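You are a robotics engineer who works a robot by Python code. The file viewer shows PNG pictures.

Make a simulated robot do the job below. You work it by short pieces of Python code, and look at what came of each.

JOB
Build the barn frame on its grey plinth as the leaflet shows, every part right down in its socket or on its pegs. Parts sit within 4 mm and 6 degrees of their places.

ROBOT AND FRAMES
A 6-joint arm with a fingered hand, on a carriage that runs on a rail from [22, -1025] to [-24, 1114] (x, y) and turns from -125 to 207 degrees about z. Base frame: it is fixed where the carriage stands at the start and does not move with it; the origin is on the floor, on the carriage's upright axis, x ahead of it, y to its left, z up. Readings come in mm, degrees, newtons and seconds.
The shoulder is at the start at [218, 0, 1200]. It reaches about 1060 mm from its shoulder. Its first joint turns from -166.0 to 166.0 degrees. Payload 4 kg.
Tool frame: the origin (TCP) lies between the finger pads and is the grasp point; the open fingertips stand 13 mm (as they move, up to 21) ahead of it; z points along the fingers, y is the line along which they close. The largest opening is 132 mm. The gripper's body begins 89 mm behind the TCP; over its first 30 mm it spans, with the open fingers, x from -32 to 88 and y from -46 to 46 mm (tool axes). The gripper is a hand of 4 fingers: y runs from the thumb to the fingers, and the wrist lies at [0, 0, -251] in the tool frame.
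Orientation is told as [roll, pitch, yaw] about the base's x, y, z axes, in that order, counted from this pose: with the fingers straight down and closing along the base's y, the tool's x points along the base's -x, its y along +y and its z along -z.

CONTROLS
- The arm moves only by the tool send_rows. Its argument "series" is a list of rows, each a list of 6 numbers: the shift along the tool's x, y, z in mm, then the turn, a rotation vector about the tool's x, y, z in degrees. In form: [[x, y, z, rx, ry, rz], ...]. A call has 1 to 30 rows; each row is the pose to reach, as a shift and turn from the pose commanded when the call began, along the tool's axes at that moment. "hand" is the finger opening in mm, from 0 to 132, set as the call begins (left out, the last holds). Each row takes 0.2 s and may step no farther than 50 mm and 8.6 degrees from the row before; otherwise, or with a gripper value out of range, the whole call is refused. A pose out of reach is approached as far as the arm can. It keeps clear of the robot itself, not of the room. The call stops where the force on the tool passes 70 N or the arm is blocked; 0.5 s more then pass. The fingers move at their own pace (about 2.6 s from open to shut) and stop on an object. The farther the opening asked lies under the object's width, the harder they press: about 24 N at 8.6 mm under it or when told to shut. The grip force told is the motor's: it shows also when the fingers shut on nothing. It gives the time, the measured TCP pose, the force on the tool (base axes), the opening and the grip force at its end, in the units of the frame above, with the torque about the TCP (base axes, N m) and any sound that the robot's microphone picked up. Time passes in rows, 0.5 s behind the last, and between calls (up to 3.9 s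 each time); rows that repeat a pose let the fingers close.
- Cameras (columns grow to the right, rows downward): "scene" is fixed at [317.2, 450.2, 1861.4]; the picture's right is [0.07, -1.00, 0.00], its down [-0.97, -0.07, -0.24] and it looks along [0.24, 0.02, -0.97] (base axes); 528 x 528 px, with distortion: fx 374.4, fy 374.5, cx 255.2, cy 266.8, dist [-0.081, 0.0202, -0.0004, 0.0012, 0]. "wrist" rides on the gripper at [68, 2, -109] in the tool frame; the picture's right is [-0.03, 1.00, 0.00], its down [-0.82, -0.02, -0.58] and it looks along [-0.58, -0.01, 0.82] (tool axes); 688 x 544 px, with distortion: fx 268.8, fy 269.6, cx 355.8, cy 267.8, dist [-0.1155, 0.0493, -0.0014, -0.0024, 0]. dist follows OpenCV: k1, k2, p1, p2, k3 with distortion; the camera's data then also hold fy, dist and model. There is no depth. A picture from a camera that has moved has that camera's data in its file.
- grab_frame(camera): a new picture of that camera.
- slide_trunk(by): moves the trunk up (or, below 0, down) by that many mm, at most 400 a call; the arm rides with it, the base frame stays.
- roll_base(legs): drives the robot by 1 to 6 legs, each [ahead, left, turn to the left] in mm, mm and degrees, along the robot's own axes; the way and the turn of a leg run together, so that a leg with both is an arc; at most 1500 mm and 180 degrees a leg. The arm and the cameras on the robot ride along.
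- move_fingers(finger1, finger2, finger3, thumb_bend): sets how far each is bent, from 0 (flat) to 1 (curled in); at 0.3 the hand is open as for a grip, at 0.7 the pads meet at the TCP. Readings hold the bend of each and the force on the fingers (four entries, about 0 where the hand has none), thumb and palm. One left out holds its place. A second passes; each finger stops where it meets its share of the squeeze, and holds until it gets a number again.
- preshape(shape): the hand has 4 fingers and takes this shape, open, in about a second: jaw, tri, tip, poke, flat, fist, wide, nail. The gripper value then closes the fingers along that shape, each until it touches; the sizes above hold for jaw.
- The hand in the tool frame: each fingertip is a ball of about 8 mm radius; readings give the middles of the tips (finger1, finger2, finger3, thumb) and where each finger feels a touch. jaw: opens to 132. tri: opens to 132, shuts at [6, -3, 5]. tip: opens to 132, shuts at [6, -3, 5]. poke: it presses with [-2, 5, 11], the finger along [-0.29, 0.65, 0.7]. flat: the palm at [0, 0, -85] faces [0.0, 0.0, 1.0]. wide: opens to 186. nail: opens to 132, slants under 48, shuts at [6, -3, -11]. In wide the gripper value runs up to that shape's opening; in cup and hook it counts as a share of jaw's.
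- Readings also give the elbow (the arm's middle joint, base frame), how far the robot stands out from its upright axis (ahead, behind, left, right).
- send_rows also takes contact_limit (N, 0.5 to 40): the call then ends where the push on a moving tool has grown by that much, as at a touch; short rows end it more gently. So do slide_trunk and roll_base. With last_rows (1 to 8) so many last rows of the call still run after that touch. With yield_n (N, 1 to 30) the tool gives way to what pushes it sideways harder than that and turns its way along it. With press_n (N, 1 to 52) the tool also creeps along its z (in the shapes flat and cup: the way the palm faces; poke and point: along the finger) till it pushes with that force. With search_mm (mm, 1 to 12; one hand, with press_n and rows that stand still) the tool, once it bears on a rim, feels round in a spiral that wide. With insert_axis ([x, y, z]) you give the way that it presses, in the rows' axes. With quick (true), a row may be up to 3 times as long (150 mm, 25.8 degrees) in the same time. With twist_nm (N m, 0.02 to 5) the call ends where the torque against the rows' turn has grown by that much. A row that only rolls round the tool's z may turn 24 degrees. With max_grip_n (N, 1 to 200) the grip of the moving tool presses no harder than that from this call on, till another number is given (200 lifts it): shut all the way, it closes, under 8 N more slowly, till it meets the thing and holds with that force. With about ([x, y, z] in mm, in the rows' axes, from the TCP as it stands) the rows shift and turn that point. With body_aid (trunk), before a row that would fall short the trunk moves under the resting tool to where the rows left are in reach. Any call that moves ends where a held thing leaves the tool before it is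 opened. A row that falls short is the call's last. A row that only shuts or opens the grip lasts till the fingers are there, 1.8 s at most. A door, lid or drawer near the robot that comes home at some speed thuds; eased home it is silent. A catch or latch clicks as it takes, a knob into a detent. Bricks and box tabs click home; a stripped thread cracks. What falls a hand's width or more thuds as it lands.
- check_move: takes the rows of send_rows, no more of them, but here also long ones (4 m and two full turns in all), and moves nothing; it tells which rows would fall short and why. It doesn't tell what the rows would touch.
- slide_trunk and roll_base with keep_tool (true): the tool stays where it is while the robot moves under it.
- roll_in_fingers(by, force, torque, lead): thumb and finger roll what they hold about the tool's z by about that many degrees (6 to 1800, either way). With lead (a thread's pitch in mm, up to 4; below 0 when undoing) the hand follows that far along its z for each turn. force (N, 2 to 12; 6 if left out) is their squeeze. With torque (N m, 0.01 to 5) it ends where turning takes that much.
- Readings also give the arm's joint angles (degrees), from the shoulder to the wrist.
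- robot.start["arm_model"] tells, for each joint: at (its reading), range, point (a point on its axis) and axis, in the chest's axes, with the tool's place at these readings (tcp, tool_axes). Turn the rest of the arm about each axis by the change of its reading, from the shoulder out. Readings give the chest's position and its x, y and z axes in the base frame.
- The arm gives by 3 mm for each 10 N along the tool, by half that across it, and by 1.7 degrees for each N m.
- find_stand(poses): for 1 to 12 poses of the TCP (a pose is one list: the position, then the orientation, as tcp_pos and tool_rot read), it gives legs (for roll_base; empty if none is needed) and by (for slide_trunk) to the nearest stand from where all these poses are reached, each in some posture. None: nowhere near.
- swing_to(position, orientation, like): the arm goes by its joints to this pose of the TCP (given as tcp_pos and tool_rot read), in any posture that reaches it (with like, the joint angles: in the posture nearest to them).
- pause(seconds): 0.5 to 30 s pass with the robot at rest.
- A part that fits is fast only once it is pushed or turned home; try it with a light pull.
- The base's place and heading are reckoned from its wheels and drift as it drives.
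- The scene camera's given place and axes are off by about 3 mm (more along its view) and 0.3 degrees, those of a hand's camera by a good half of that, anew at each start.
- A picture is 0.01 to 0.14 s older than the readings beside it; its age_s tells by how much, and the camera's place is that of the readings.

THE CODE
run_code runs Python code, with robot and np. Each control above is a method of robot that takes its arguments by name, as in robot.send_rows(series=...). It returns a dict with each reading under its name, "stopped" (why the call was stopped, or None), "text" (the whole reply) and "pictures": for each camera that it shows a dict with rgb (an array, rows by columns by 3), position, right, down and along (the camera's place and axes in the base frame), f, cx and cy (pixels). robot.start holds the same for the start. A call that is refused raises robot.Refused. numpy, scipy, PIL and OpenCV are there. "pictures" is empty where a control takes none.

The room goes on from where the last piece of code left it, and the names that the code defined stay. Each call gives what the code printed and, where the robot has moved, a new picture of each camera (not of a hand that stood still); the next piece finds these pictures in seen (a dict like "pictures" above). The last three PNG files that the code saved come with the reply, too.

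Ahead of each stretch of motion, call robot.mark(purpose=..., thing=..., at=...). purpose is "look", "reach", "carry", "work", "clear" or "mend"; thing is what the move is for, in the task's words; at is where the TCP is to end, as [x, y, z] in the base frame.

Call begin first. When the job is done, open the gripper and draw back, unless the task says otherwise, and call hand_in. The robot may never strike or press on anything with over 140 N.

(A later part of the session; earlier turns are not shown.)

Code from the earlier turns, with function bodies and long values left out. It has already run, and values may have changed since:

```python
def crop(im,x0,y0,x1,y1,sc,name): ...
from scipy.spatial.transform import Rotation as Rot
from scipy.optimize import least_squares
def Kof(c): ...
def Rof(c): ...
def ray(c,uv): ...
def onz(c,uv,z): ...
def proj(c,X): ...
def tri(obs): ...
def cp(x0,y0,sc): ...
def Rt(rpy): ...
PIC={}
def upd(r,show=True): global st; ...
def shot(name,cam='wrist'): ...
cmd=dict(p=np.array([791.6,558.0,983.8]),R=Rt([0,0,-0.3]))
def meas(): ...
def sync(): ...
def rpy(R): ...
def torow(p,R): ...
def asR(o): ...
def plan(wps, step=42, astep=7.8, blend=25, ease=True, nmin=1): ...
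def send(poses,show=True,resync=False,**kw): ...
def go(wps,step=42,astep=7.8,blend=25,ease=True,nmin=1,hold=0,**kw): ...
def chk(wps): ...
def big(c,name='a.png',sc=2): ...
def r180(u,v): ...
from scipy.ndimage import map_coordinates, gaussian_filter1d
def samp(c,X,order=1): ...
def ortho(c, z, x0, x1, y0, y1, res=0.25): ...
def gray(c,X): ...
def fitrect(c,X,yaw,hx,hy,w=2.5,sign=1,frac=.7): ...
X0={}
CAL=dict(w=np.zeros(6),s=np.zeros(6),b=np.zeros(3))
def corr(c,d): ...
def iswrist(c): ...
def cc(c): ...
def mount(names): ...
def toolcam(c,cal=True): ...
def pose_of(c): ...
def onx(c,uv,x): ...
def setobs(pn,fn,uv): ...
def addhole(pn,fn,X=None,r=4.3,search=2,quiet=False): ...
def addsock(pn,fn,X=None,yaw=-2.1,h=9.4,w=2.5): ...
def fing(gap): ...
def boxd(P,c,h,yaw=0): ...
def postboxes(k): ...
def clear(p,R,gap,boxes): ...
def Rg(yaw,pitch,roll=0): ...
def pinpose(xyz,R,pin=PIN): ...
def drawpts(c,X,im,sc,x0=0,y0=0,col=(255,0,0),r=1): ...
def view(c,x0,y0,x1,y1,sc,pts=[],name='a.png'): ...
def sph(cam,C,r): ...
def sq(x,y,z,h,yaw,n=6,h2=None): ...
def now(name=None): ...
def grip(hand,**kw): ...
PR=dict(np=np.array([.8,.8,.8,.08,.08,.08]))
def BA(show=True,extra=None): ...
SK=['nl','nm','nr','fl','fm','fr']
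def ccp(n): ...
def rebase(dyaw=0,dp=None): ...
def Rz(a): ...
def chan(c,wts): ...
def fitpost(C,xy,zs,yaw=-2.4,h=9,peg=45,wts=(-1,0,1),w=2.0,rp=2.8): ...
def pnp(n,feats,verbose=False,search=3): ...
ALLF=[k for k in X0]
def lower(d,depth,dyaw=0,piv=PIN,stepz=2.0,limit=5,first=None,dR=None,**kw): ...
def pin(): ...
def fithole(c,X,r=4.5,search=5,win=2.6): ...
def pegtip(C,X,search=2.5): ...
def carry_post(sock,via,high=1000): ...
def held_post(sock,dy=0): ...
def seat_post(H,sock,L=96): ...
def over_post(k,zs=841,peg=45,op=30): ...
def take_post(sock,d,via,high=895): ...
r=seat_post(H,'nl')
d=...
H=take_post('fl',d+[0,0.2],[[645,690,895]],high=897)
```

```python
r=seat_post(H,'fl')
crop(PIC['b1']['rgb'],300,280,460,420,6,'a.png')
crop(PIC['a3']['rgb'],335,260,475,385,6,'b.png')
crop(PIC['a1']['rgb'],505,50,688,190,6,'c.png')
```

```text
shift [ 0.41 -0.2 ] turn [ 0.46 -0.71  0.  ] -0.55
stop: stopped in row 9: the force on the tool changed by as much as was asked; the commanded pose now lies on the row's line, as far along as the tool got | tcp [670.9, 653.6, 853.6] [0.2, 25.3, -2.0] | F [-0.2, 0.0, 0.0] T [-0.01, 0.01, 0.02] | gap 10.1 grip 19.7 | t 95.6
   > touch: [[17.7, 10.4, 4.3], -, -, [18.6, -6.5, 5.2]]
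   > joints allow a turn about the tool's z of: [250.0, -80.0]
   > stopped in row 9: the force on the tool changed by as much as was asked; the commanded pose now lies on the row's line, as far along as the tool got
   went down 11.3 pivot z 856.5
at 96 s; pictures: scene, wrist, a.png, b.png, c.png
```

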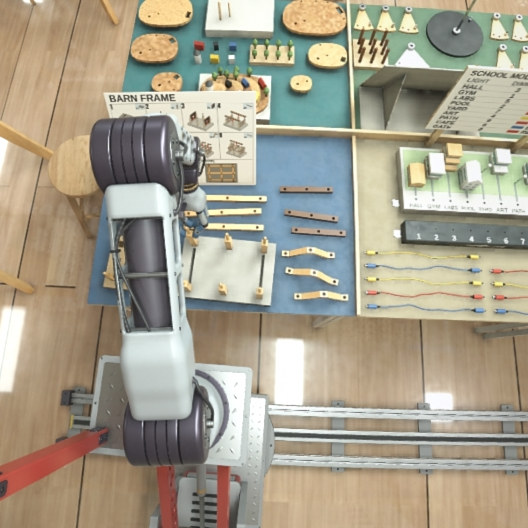

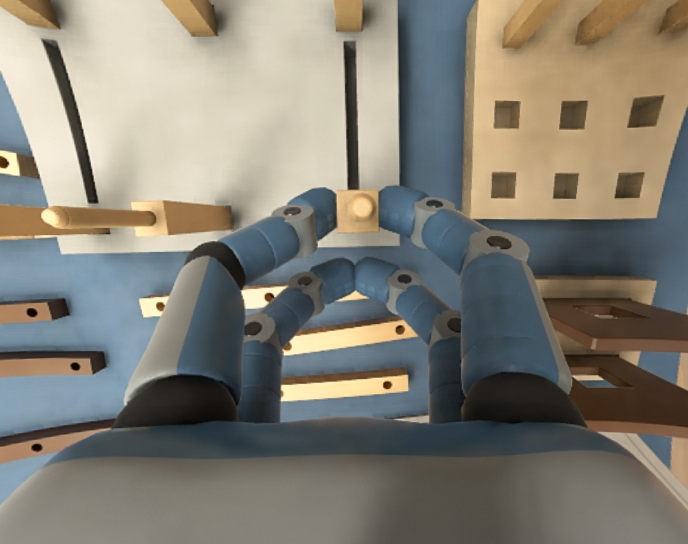

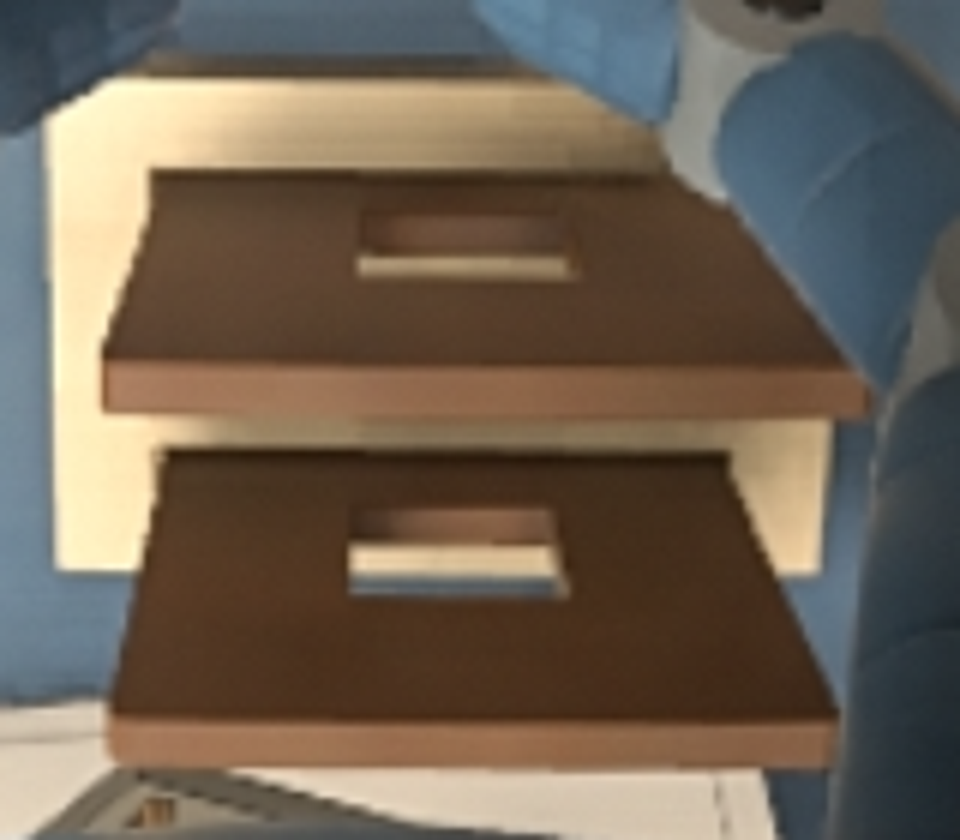

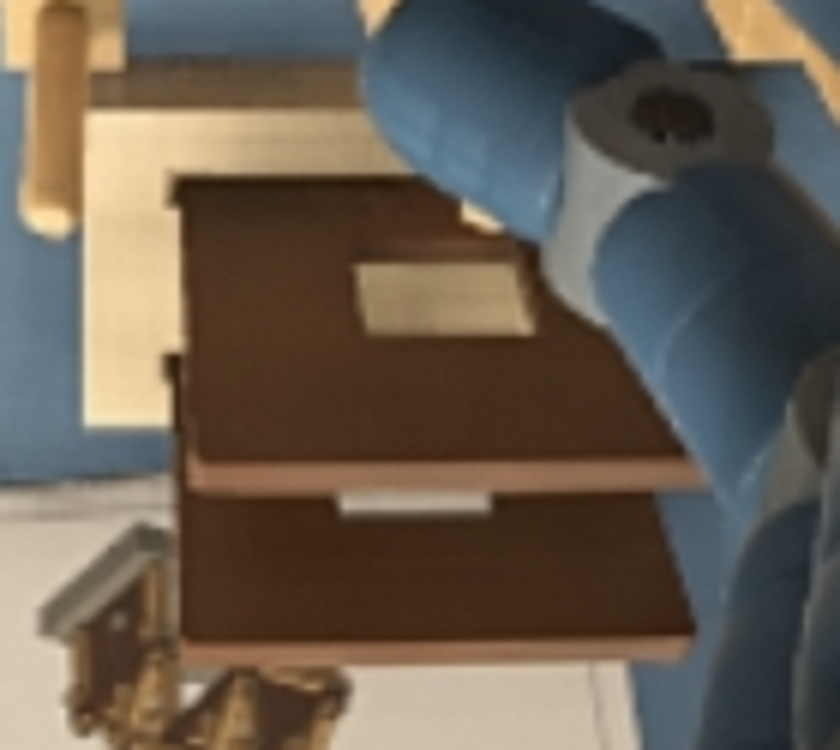

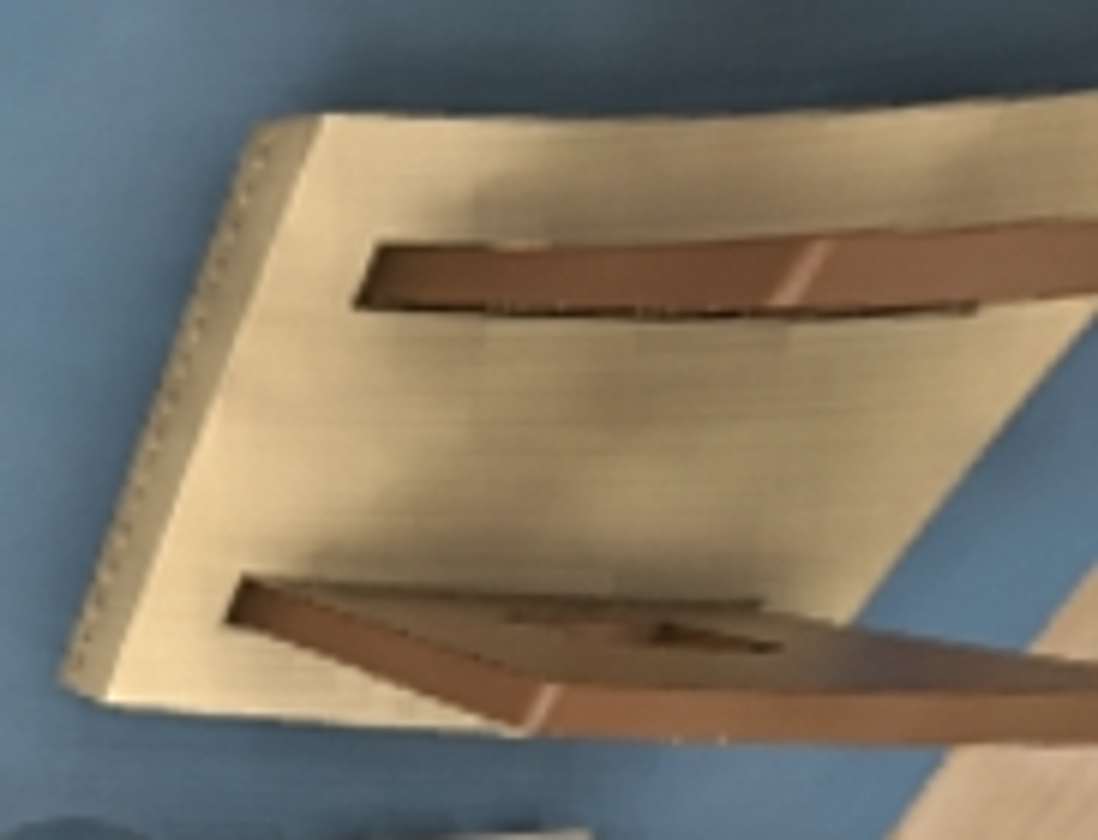

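```python
def pnp(n,feats,search=3,slots='lr'):
    c=PIC[n]; C=cc(n); O=[]
    for it in range(2):
        O=[]
        for k in feats:
            X=X0[k]; uv=proj(C,X)[0]
            if not(12<uv[0]<676 and 12<uv[1]<410) or (X-C['position'])@C['along']<0: continue
            if k in SK:
                Y,ya,a,b=fitrect(C,X,-2.1,9.35,9.35,3 if it==0 else 1.5); ok=abs(a-18.65)<.55 and abs(b-18.65)<.55 and abs(ya+2.1)<2.5
            else:
                Y,rr,e=fithole(C,X,4.35,search if it==0 else 0); ok=e<.25 and abs(rr-4.35)<.4
            if ok: O.append((k,X,proj(C,Y)[0]))
        ex=Rz(-2.13)[:,0]; ey=Rz(-2.13)[:,1]
        for sname in slots:
            m=(X0['n'+sname]+X0['f'+sname])/2
            for sg in (-1,1):
                E=m+sg*54.4*ex; uv=proj(C,E)[0]
                if not(12<uv[0]<676 and 12<uv[1]<410): continue
                def edge(P,nrm,t,l):
                    ts=np.linspace(-l,l,7); ds=np.arange(-2.5,2.5,.1); G=gray(C,(P+t*ts[:,None,None]+nrm*ds[None,:,None]).reshape(-1,3)).reshape(7,-1).mean(0)
                    D=np.gradient(gaussian_filter1d(G,2)); return ds[D.argmax()],G[-1]-G[0],G[-1]
                a=edge(E,sg*ex,ey,2); Q=E-sg*ex*7; b1=edge(Q+ey*4.35,ey,ex,4); b2=edge(Q-ey*4.35,-ey,ex,4)
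                if min(a[1],b1[1],b2[1])>50 and abs(b1[0]+b2[0])<.5 and abs(a[0])<2.3: O.append(('slot'+sname+str(sg),E,proj(C,E+sg*ex*a[0]+ey*(b1[0]-b2[0])/2)[0]))
        if not O: print('pnp: no features'); return C
        XX=np.array([o[1] for o in O]); U=np.array([o[2] for o in O])
        f=least_squares(lambda d:np.r_[(proj(corr(c,CAL['w']+d),XX)-U).ravel()/.2,d/PR['np']],np.zeros(6),loss='soft_l1',f_scale=1.5)
        C=corr(c,CAL['w']+f.x)
    e=proj(C,XX)-U
    print('   pnp',[o[0] for o in O],'rms',np.round(np.sqrt((e**2).mean()),2),'max',np.round(abs(e).max(),2),f.x); CAL['pp'][n]=f.x
    return C
old=ccp('hfl'); C=pnp('hfl',ALLF); print(C['position']-old['position'])
PIC['hfl0']=PIC['hfl']; CAL['pp']['hfl0']=CAL['pp']['hfl']
H=held_post('fl')
```

```text
pnp ['L3l', 'L3m', 'L2l', 'L1m', 'T2l', 'T1l', 'R2l', 'slotr-1', 'slotr1'] rms 0.12 max 0.28 [0.37 0.7  1.25 0.11 0.06 0.02]
[0.13 0.01 0.08]
   cam-derived minus cmd [-0.68  0.83  0.14] [-0.37 -0.01  0.01] pinch at [652.38 654.61 856.6 ]
   pnp ['L3l', 'L2l', 'L2m', 'L1m', 'L1r', 'T2l', 'T1l', 'slotl-1', 'slotl1', 'slotr-1', 'slotr1'] rms 0.61 max 2.78 [-0.22  0.77  0.94  0.14  0.02  0.06]
   top [654.01 656.43 864.32] [-2.28 18.05 18.15] tip [654.55 657.55 909.32] 2.5 0.04 foot [652.86 654.04 768.32] need [-0.2  -0.07] top need [-1.35 -2.45]
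at 96 s; pictures: a.png
```

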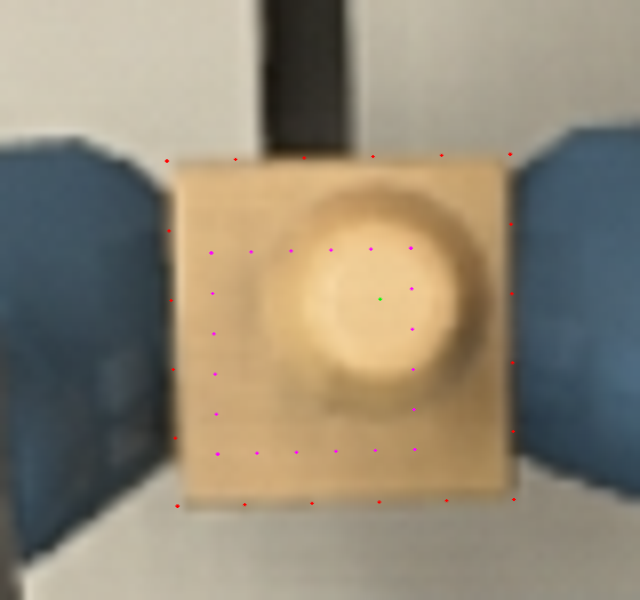

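```python
r=lower([-0.9,-1.9],25,0,dR=[1.1,-0.5,0],first=1.0)
v=cp(300,280,6); v3=cp(335,260,6); v1=cp(505,50,6); CB=ccp('b1');C3=ccp('a3');C1=ccp('a1')
print(*tri([(CB,v(106,366)),(C3,v3(190,461)),(C1,v1(830,242))]))
print(*tri([(CB,v(110,718)),(C3,v3(182,640)),(C1,v1(556,684))]))
print(*tri([(CB,v(838,714)),(C3,v3(696,634))]))
print(*tri([(CB,v(151,170)),(C3,v3(168,175)),(C1,v1(378,244))]))
print(*tri([(CB,v(157,450)),(C3,v3(164,354)),(C1,v1(243,575))]))
```

```text
stop: stopped in row 13: the force on the tool changed by as much as was asked; the commanded pose now lies on the row's line, as far along as the tool got | tcp [670.6, 652.0, 835.2] [1.5, 25.0, -1.5] | F [-1.5, -0.3, 1.1] T [-0.01, 0.06, 0.03] | gap 10.3 grip 19.3 | t 98.7
   > touch: [[17.7, 11.3, 5.7], -, -, [17.8, -7.6, 4.9]]
   > joints allow a turn about the tool's z of: [260.0, -80.0]
   > stopped in row 13: the force on the tool changed by as much as was asked; the commanded pose now lies on the row's line, as far along as the tool got
   went down 18.3 pivot z 838.0
[734.44 794.74 840.56] [array([-0.8, -0.8]), array([1.1, 0.7]), array([-1.4,  0.3])]
[789.61 790.69 840.62] [array([-0.2, -0.8]), array([0.4, 0.6]), array([-0.5,  0.1])]
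[798.09 897.45 839.25] [array([ 0., -0.]), array([-0.,  0.])]
[732.8  791.89 759.97] [array([-0.3, -0.2]), array([0.3, 0.1]), array([-0.2,  0.2])]
[788.52 788.42 760.36] [array([-0.3, -0.6]), array([0.1, 0.1]), array([0. , 0.5])]
at 99 s; pictures: scene, wrist
```

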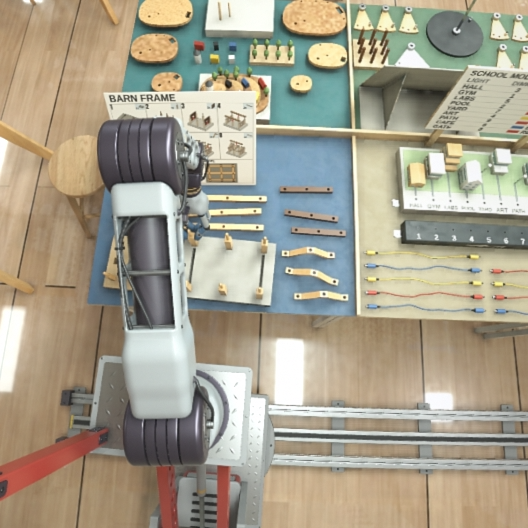

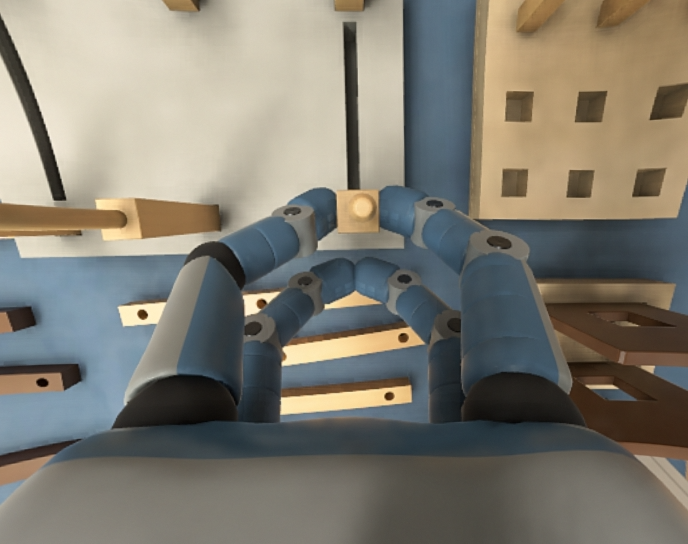

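```python
robot.mark(purpose='clear',thing='post in the far left socket',at=list(map(float,cmd['p']+[0,0,80])))
r=upd(robot.preshape(shape='jaw'))
W1=np.array([742.7,848.2]); W2=np.array([797.8,844.0])
robot.mark(purpose='reach',thing='first wall in its rack',at=[742.7,848.2,833])
r=go([(cmd['p']+[0,0,75],None),(np.r_[728,810,925],Rg(-78,3)),(np.r_[W1,872],-94.5)],blend=30,hand=26)
c,p,R=now('w1'); print(r['fingertips']); big(c)
```

```text
stop: None | tcp [670.6, 652.1, 834.7] [1.6, 24.9, -1.5] | F [0.1, 0.6, 0.9] T [0.02, -0.02, -0.01] | gap 120.4 grip 0.0 | t 99.6
stop: None | tcp [743.6, 850.4, 871.0] [0.2, 0.1, -94.3] | F [-0.5, -0.3, 0.6] T [-0.03, 0.0, 0.0] | gap 25.1 grip 0.1 | t 103.3
   > joints allow a turn about the tool's z of: [140.0, -200.0]
   meas-cmd [ 0.9  2.2 -1. ] [ 0.08 -0.21  0.2 ]
   cam-derived minus cmd [ 0.37  3.71 -0.84] [ 0.09 -0.09  0.18] pinch at [744.45 870.07 865.59]
[[17.5, 20.9, 4.9], [-17.7, 21.6, 5.3], [-18.5, -20.8, 5.0], [19.9, -21.2, 5.4]]
at 103 s; pictures: scene, wrist, a.png
```

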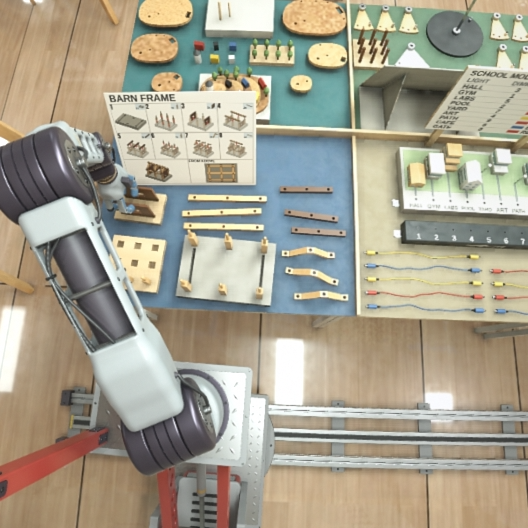

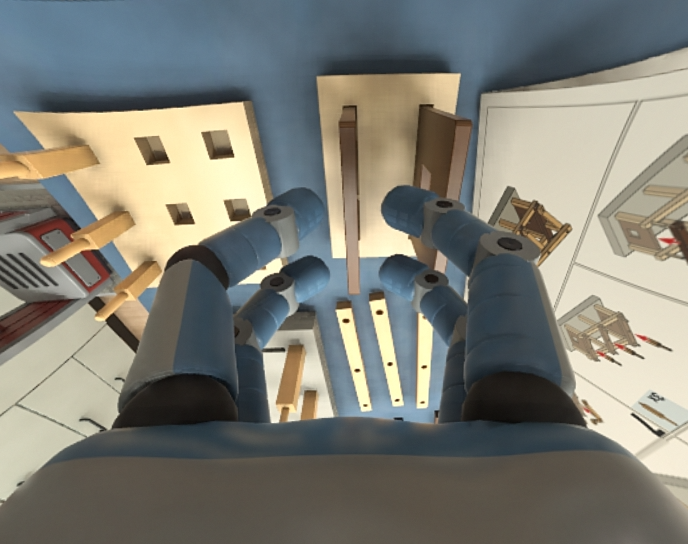

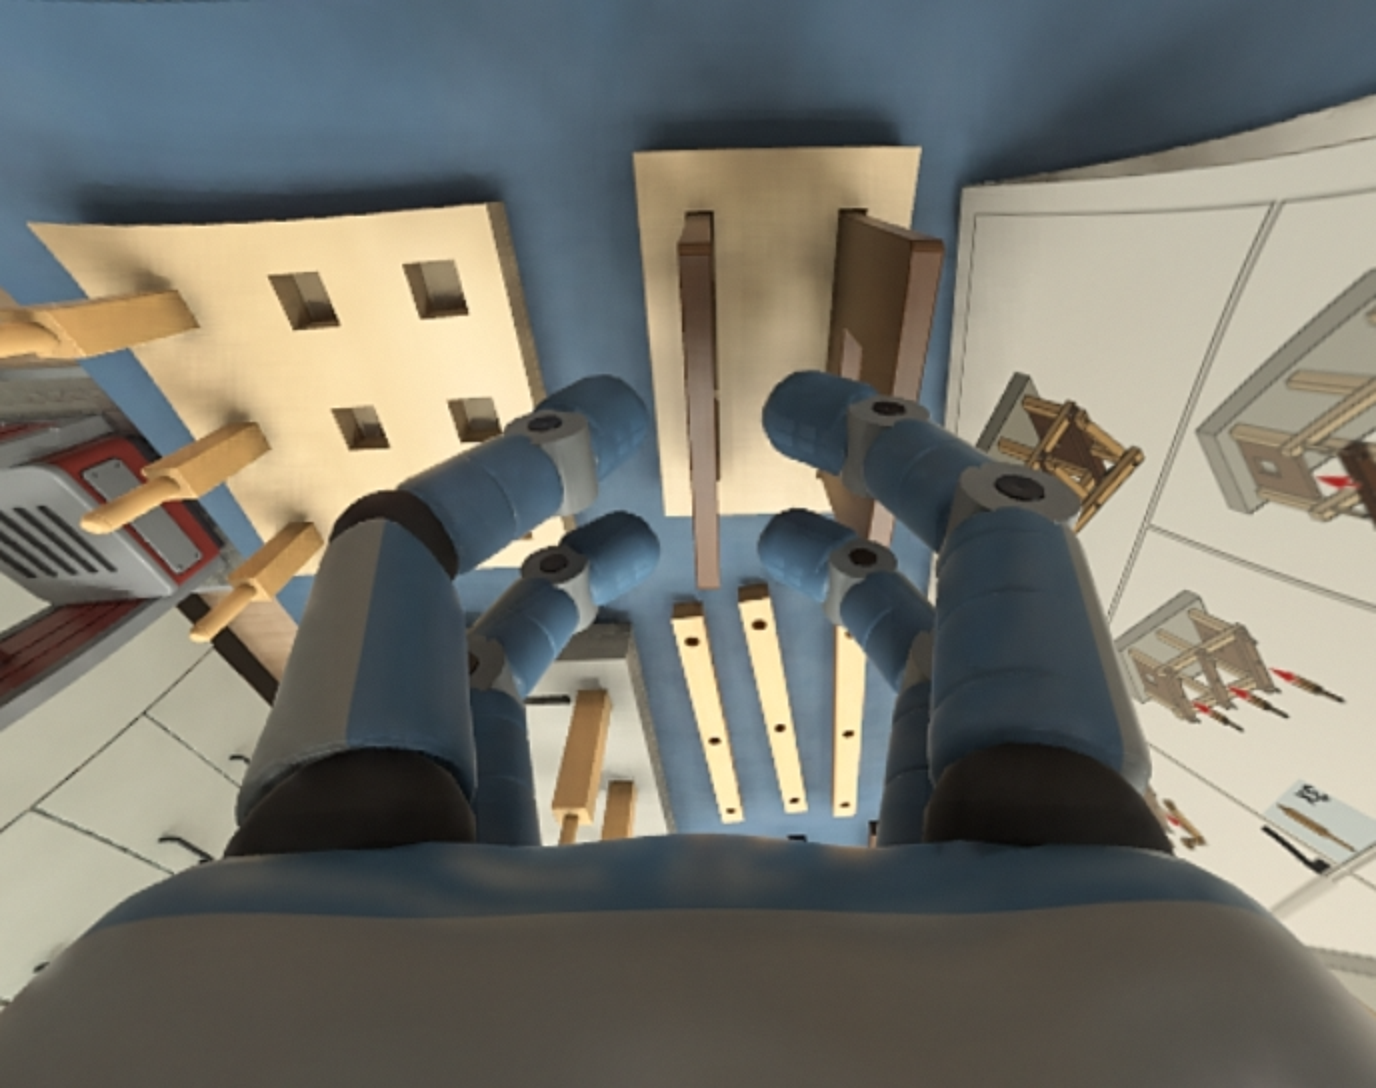

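```python
MP,MR,sdv=mount([n for n in PIC if 'tcp' in PIC[n] and iswrist(PIC[n])]); print(MP,sdv)
C=cc('w1'); p,R=pose_of(PIC['w1'])
view(PIC['w1'],320,95,380,305,6,[(C,sq(*W1,840,54,85.5,n=12,h2=4))])
crop(np.rot90(PIC['w1']['rgb'],1),220,0,450,230,5,'b.png')
```

```text
[  67.78    1.98 -109.12] [0.82 0.75 1.  ]
at 103 s; pictures: a.png, b.png
```

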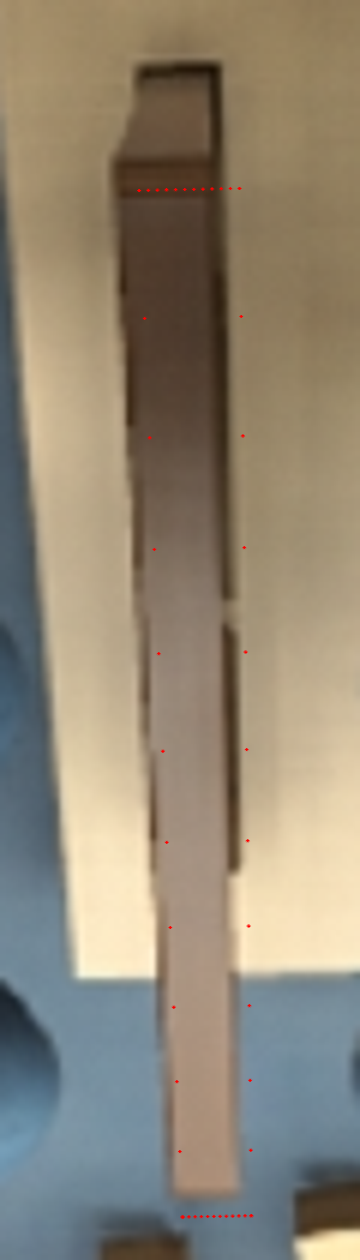

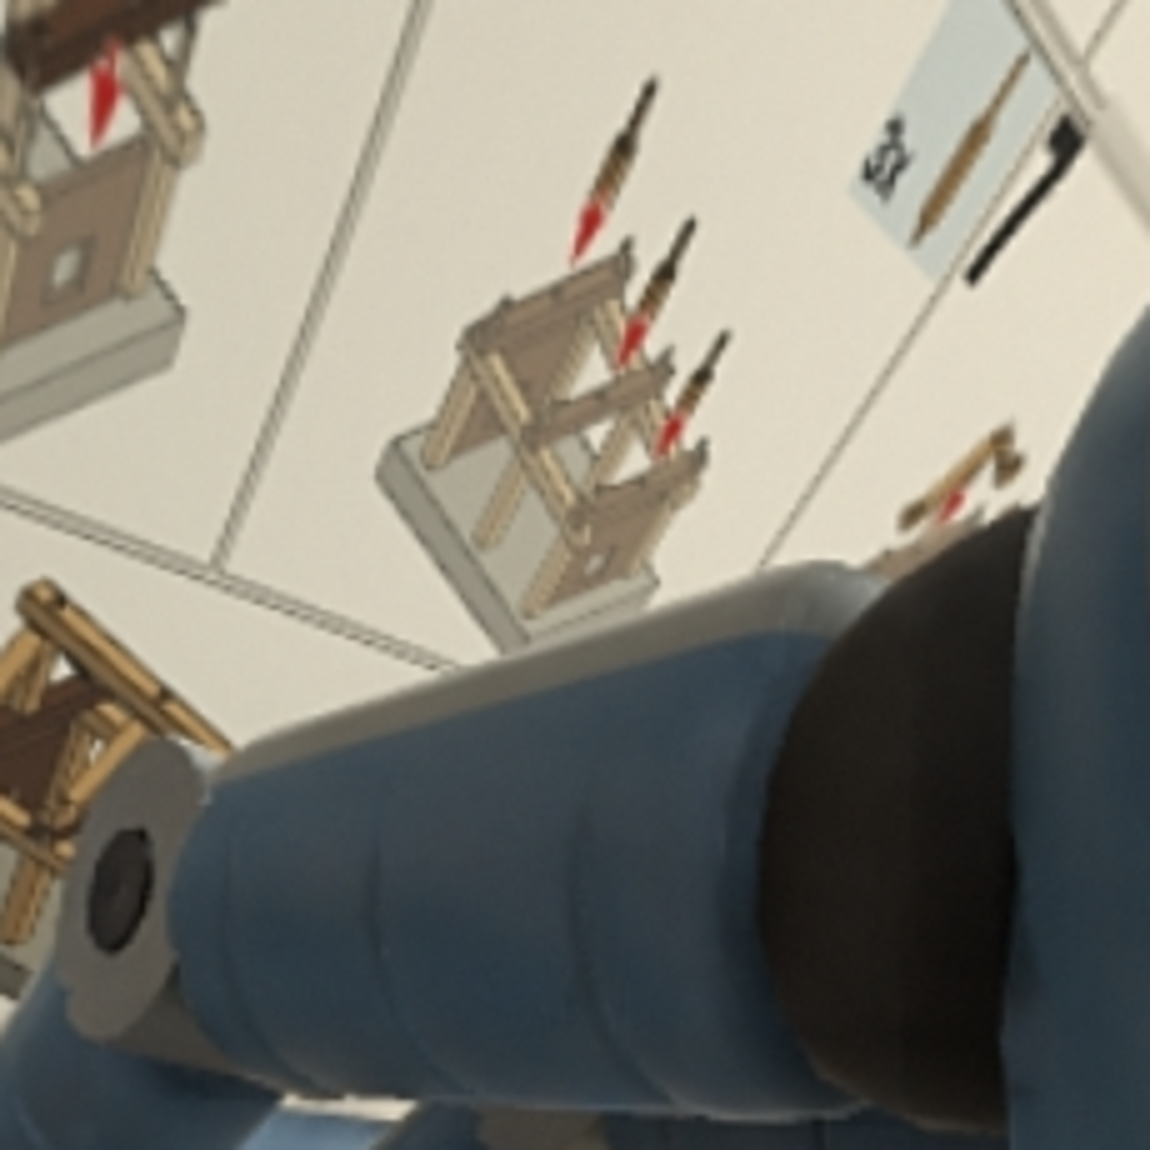

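```python
v=cp(320,95,6)
Q=onz(C,[v(166,197),v(205,1196)],840); print(Q,np.linalg.norm(Q[0]-Q[1]),onz(C,v(164,158),838),onz(C,[v(135,63),v(222,63)],760.5))
m=Q.mean(0); e=Q[0]-Q[1]; wy=np.degrees(np.arctan2(e[1],e[0]))-180; print(m,wy,'tool',p,rpy(R))
d=m[:2]-p[:2]; dy=wy-rpy(R)[2]; print(d,dy)
rebase(0,np.array([0.6,2.8,-0.9]))
r=go([(np.r_[cmd['p'][:2]+d,833],Rz(dy)@cmd['R'])],step=10,contact_limit=8)
if not r['stopped']:
    r=send([(cmd['p'],cmd['R'])]*3,hand=0); print(r['finger forces'],r['fingertips'])
    c,p,R=now('w1g'); crop(c['rgb'],245,30,465,335,3,'a.png')
```

```text
[[745.02 901.65 840.  ]
 [737.39 797.61 840.  ]] 104.32118175613869 [[745.13 904.32 838.  ]] [[740.24 907.16 760.5 ]
 [750.66 906.14 760.5 ]]
[741.21 849.63 840.  ] -94.1929716293197 tool [743.2  851.86 870.95] [  0.09   0.11 -94.32]
[-1.99 -2.22] 0.12512696093389764
stop: None | tcp [739.8, 847.9, 832.4] [0.1, 0.0, -94.4] | F [-0.7, -0.9, -0.1] T [-0.02, 0.02, 0.05] | gap 25.1 grip 0.0 | t 105.3
   > joints allow a turn about the tool's z of: [140.0, -200.0]
   meas-cmd [-1.51 -0.88 -0.6 ] [-0.01 -0.1  -0.03]
stop: None | tcp [739.8, 848.0, 832.6] [0.0, 0.0, -94.3] | F [0.1, 0.3, -0.5] T [0.03, 0.02, 0.05] | gap 1.8 grip 23.5 | t 107.0
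   > mean force: [-0.02, 0.11, 0.25]
   > touch: [[17.6, 8.3, 4.6], [-17.9, 6.2, 4.9], [-17.2, -1.5, 3.7], [19.4, 0.0, 4.3]]
   > joints allow a turn about the tool's z of: [140.0, -200.0]
   meas-cmd [-1.51 -0.78 -0.4 ] [-0.    0.    0.07]
[21.5, 21.8, 20.1, 0.0, 23.3, 0.0] [[18.5, 12.0, 4.6], [-18.6, 12.4, 4.5], [-18.5, -5.5, 3.7], [19.0, -4.5, 5.2]]
   cam-derived minus cmd [ 0.73 -0.49 -1.78] [0.06 0.07 0.01] pinch at [743.42 866.44 825.64]
at 107 s; pictures: scene, wrist, a.png
```

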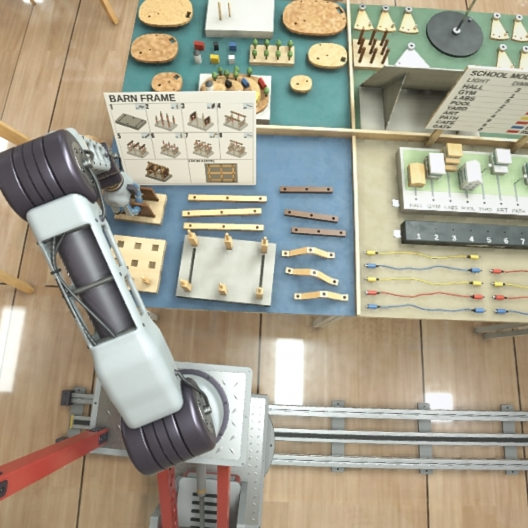

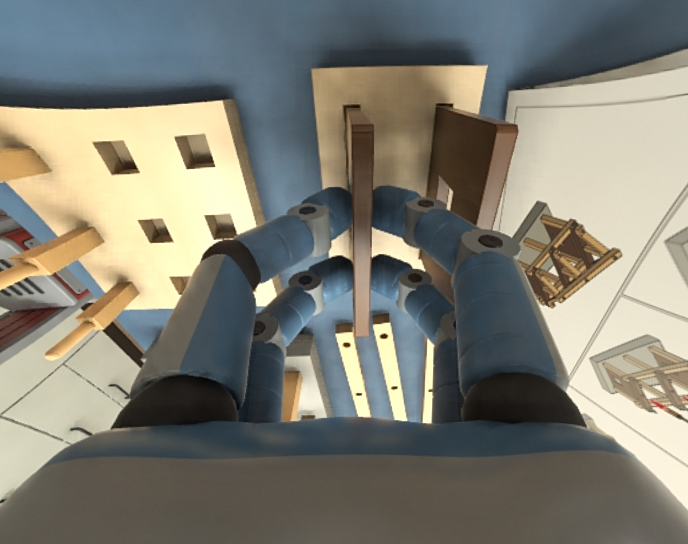

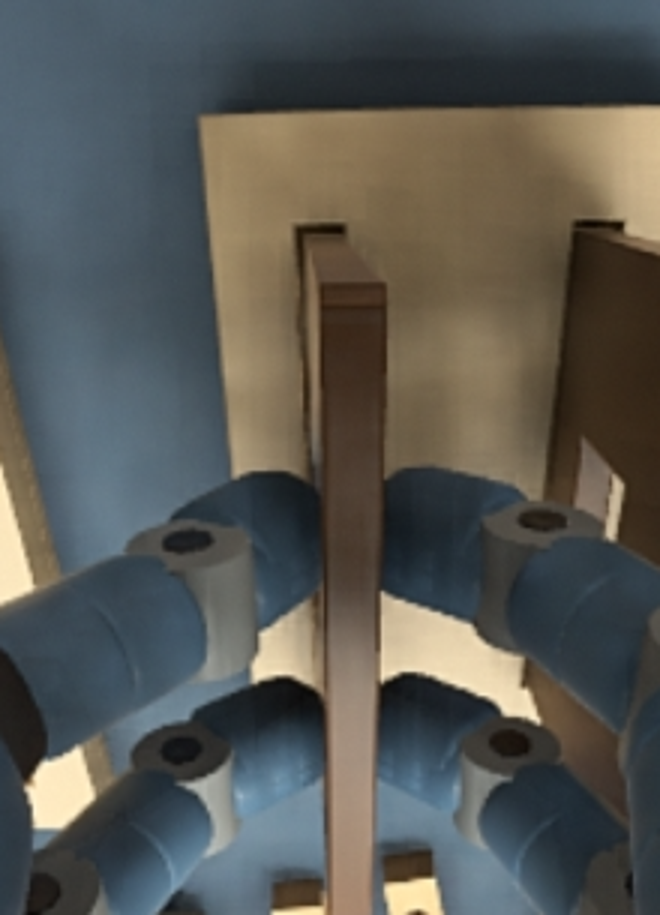

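```python
SL={k:(X0['n'+k]+X0['f'+k])/2 for k in 'lr'}
def liftplan(wps,pre=(3,9,17),**kw):
    ps=[(cmd['p']+[0,0,z],cmd['R']) for z in pre]; keep=dict(cmd); cmd['p']=ps[-1][0]
    ps+=plan(wps,**kw); cmd.update(keep); return ps
def sendall(ps,**kw):
    while len(ps)>30:
        r=send(ps[:30],**kw); ps=ps[30:]
        if r['stopped']: return r
    return send(ps,**kw)
robot.mark(purpose='carry',thing='wall to the right slot of the plinth',at=[float(SL['r'][0]),float(SL['r'][1]),837])
t=SL['r'][:2]+[0,-1.5]
ps=liftplan([(np.r_[cmd['p'][:2],940],None),(np.r_[690,740,1000],-66),(np.r_[t,1005],-2.1),(np.r_[t,868],-2.1)],blend=28); print(len(ps))
r=sendall(ps); print(r['finger forces'],r['fingertips'])
c,p,R=now('w1h'); C=pnp('w1h',ALLF); big(c)
```

```text
22
stop: None | tcp [574.8, 445.3, 869.1] [0.1, -0.1, -2.3] | F [-1.2, -0.7, -1.1] T [0.01, 0.01, 0.01] | gap 1.7 grip 23.9 | t 111.8
   > touch: [[19.0, 7.6, 4.4], [-17.9, 6.6, 3.7], [-19.3, -1.3, 4.4], [19.1, 0.1, 4.0]]
   > joints allow a turn about the tool's z of: [280.0, -70.0]
   meas-cmd [-0.14  0.11  1.1 ] [ 0.1 -0.1 -0.2]
[22.7, 21.6, 20.8, 0.0, 23.7, 0.0] [[17.5, 13.3, 5.0], [-18.6, 12.4, 4.5], [-18.5, -5.5, 3.7], [18.8, -5.5, 3.5]]
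   cam-derived minus cmd [ 0.37 -0.16 -0.05] [ 0.19  0.02 -0.23] pinch at [557.13 445.79 862.35]
   pnp ['L2l', 'L2r', 'L1l', 'L1r', 'T2l', 'R3r', 'R2l', 'R2r', 'R1l', 'R1r', 'R2m', 'R1m', 'slotl-1'] rms 0.14 max 0.33 [-0.36  0.81 -0.44 -0.01 -0.11 -0.1 ]
at 112 s; pictures: scene, wrist, a.png
```

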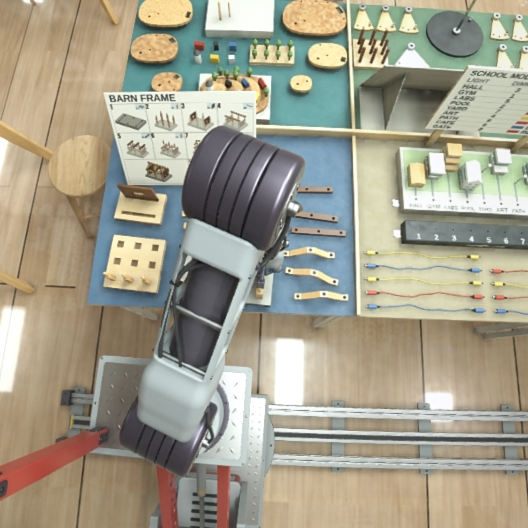

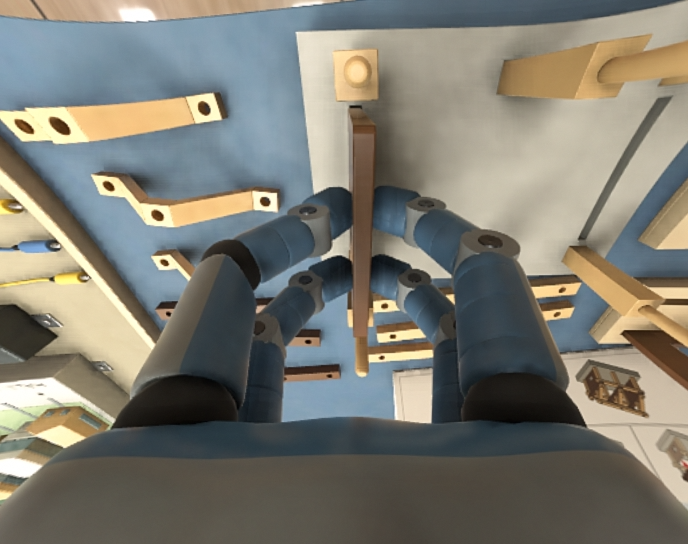

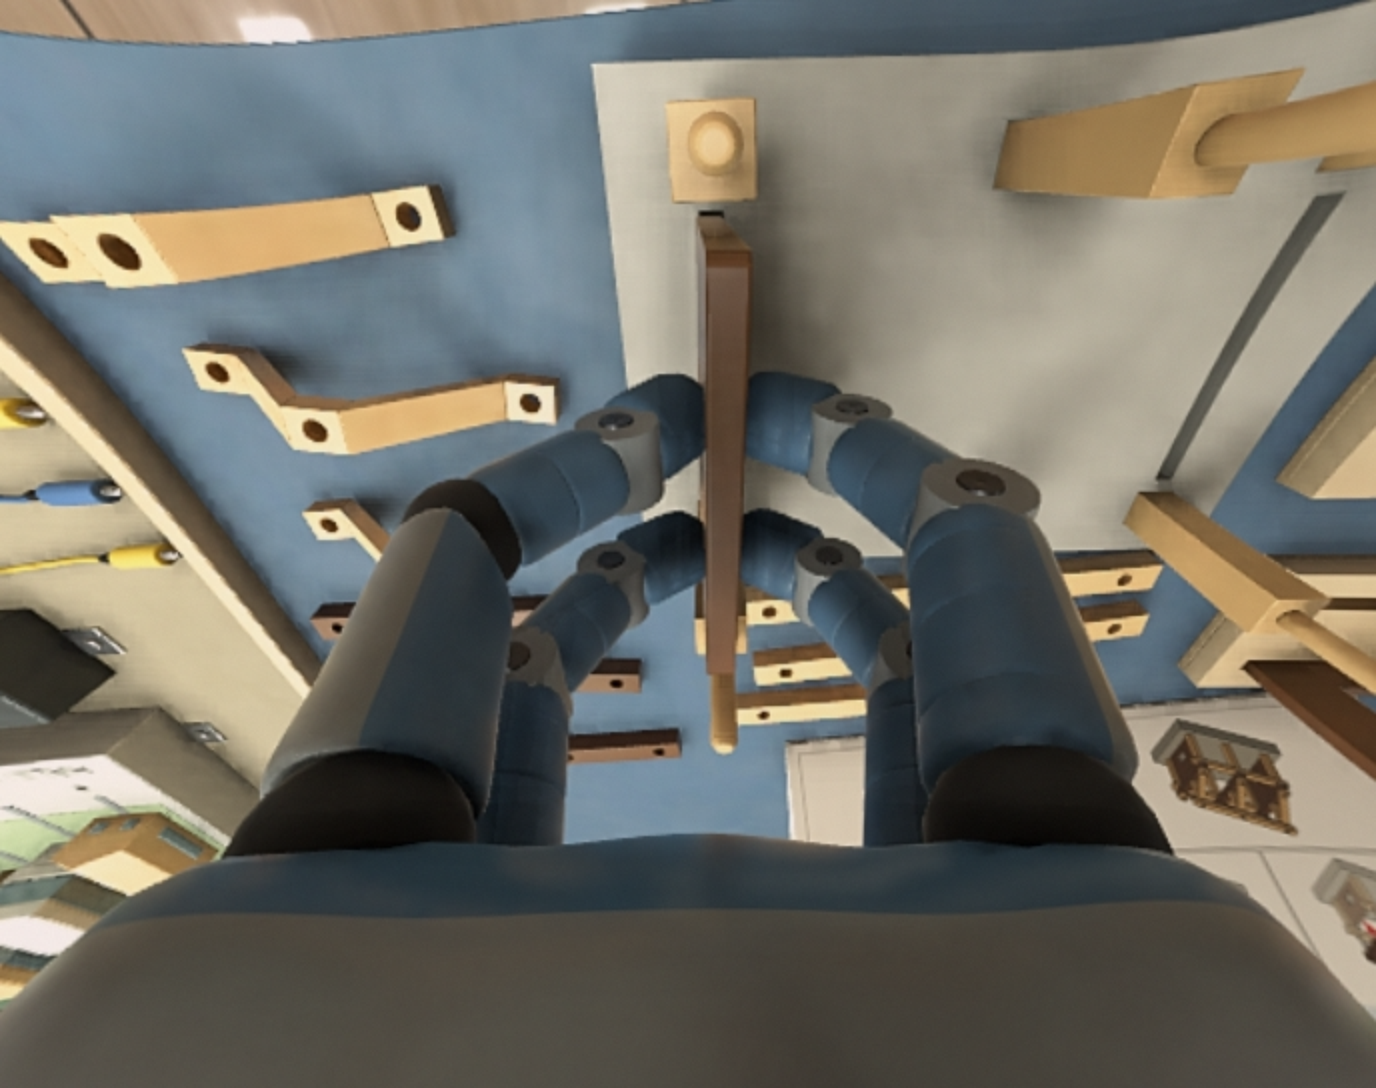

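```python
view(c,335,95,395,145,16,[(C,sq(*SL['r'],54.6,-2.13,n=12,h2=4.6))])
view(c,335,300,395,350,12,[],name='b.png')
print(C['position'])
```

```text
[508.14 448.93 978.79]
at 112 s; pictures: a.png, b.png
```

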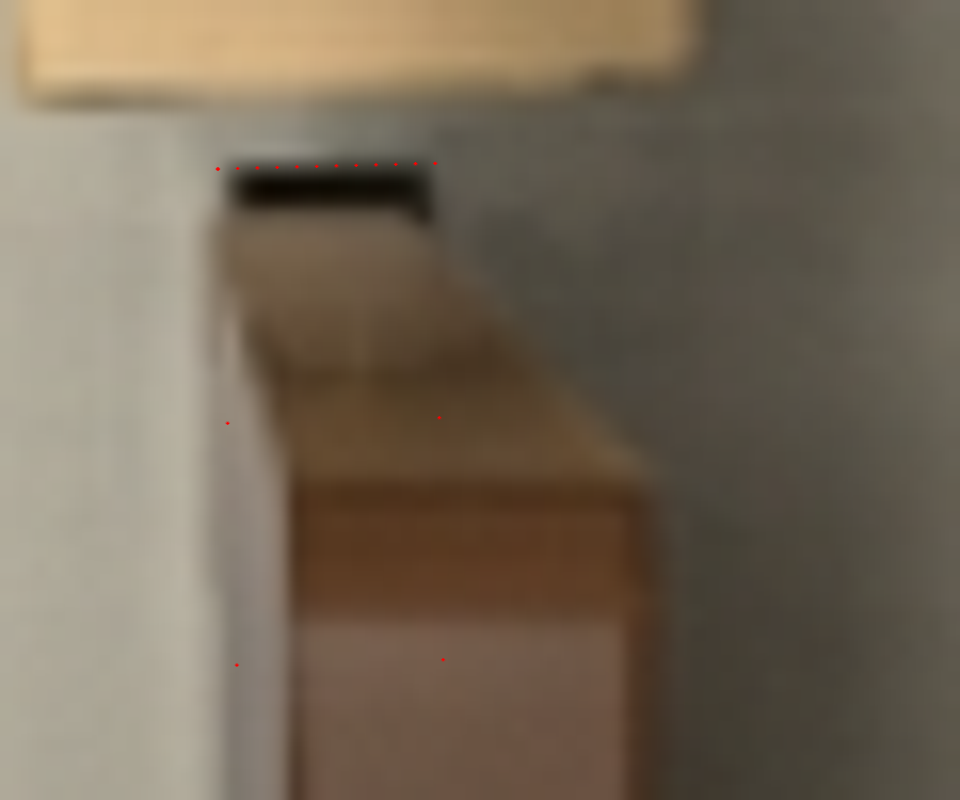

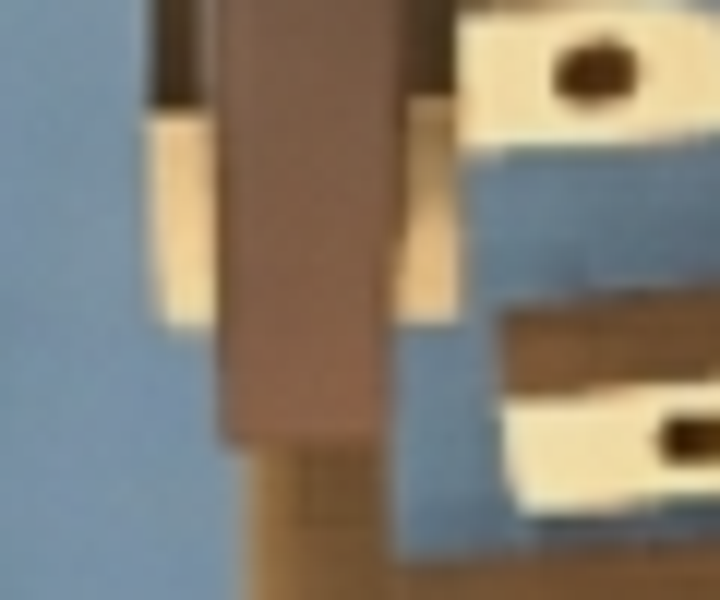

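```python
def wallcorr(C,side,ntop,nch,ftop,nfoot,zt=None):
    ex=Rz(-2.13)[:,0]; ey=Rz(-2.13)[:,1]
    if zt is None:
        zs=np.arange(860,890,.1); L=[np.linalg.norm(onz(C,ntop,z)-onz(C,ftop,z)) for z in zs]; zt=zs[np.argmin(abs(np.array(L)-104.2))]
    a=onz(C,ntop,zt)[0]; b=onz(C,ftop,zt)[0]; ch=onz(C,nch,zt-2)[0]; f=onz(C,nfoot,zt-93)[0]
    loc=lambda P:np.array([(P-SL[side])@ex,(P-SL[side])@ey])
    print('zt',zt,'near top',loc(a),'chamfer',loc(ch),'far top',loc(b),'near foot',loc(f))
    return zt,loc(a),loc(ch),loc(b),loc(f)
v=cp(335,95,16); w=cp(335,300,12)
o=wallcorr(C,'r',v(470,619),v(470,487),w(304,441),v(314,210))
```

```text
zt 878.4000000000042 near top [-52.06   2.7 ] chamfer [-54.46   2.79] far top [52.04 -0.52] near foot [-53.82  -0.56]
at 112 s; pictures: none, as the robot has not moved
```

```python
PW=np.array([0,3.5,-9])
def adjust(d,dz,dyaw=0,dR=None,piv=PW,n=3):
    R1=Rz(dyaw)@cmd['R']
    if dR is not None: R1=Rot.from_rotvec(np.radians(dR)).as_matrix()@R1
    p1=cmd['p']+cmd['R']@piv-R1@piv+np.r_[d[0],d[1],-dz]
    return go([(p1,R1)],nmin=n)
r=adjust([-0.15,-1.1],8,1.77,[2.05,0,0])
c,p,R=now('w1i'); C=pnp('w1i',ALLF)
view(c,335,95,395,145,16,[(C,sq(*SL['r'],54.6,-2.13,n=12,h2=4.6))])
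view(c,335,300,395,350,12,[],name='b.png')
```

```text
stop: None | tcp [575.2, 442.9, 859.4] [1.9, 0.1, -0.2] | F [-0.2, 0.1, -0.7] T [0.01, 0.0, 0.01] | gap 1.7 grip 23.7 | t 112.9
   > touch: [[18.8, 8.4, 5.3], [-18.2, 6.6, 3.9], [-19.1, -1.1, 4.6], [18.5, 0.4, 5.6]]
   > joints allow a turn about the tool's z of: [300.0, -50.0]
   meas-cmd [ 0.3  -1.51 -0.48] [-0.15  0.09  0.13]
   cam-derived minus cmd [-0.48 -0.99 -0.83] [-0.2   0.18  0.14] pinch at [556.2  443.66 853.51]
   pnp ['L2r', 'L1l', 'L1r', 'T1r', 'R3r', 'R2l', 'R2r', 'R1l', 'R2m', 'R1m', 'slotl-1', 'slotl1'] rms 0.17 max 0.3 [-0.59 -0.16 -0.28 -0.1  -0.31  0.34]
at 113 s; pictures: scene, wrist, a.png, b.png
```

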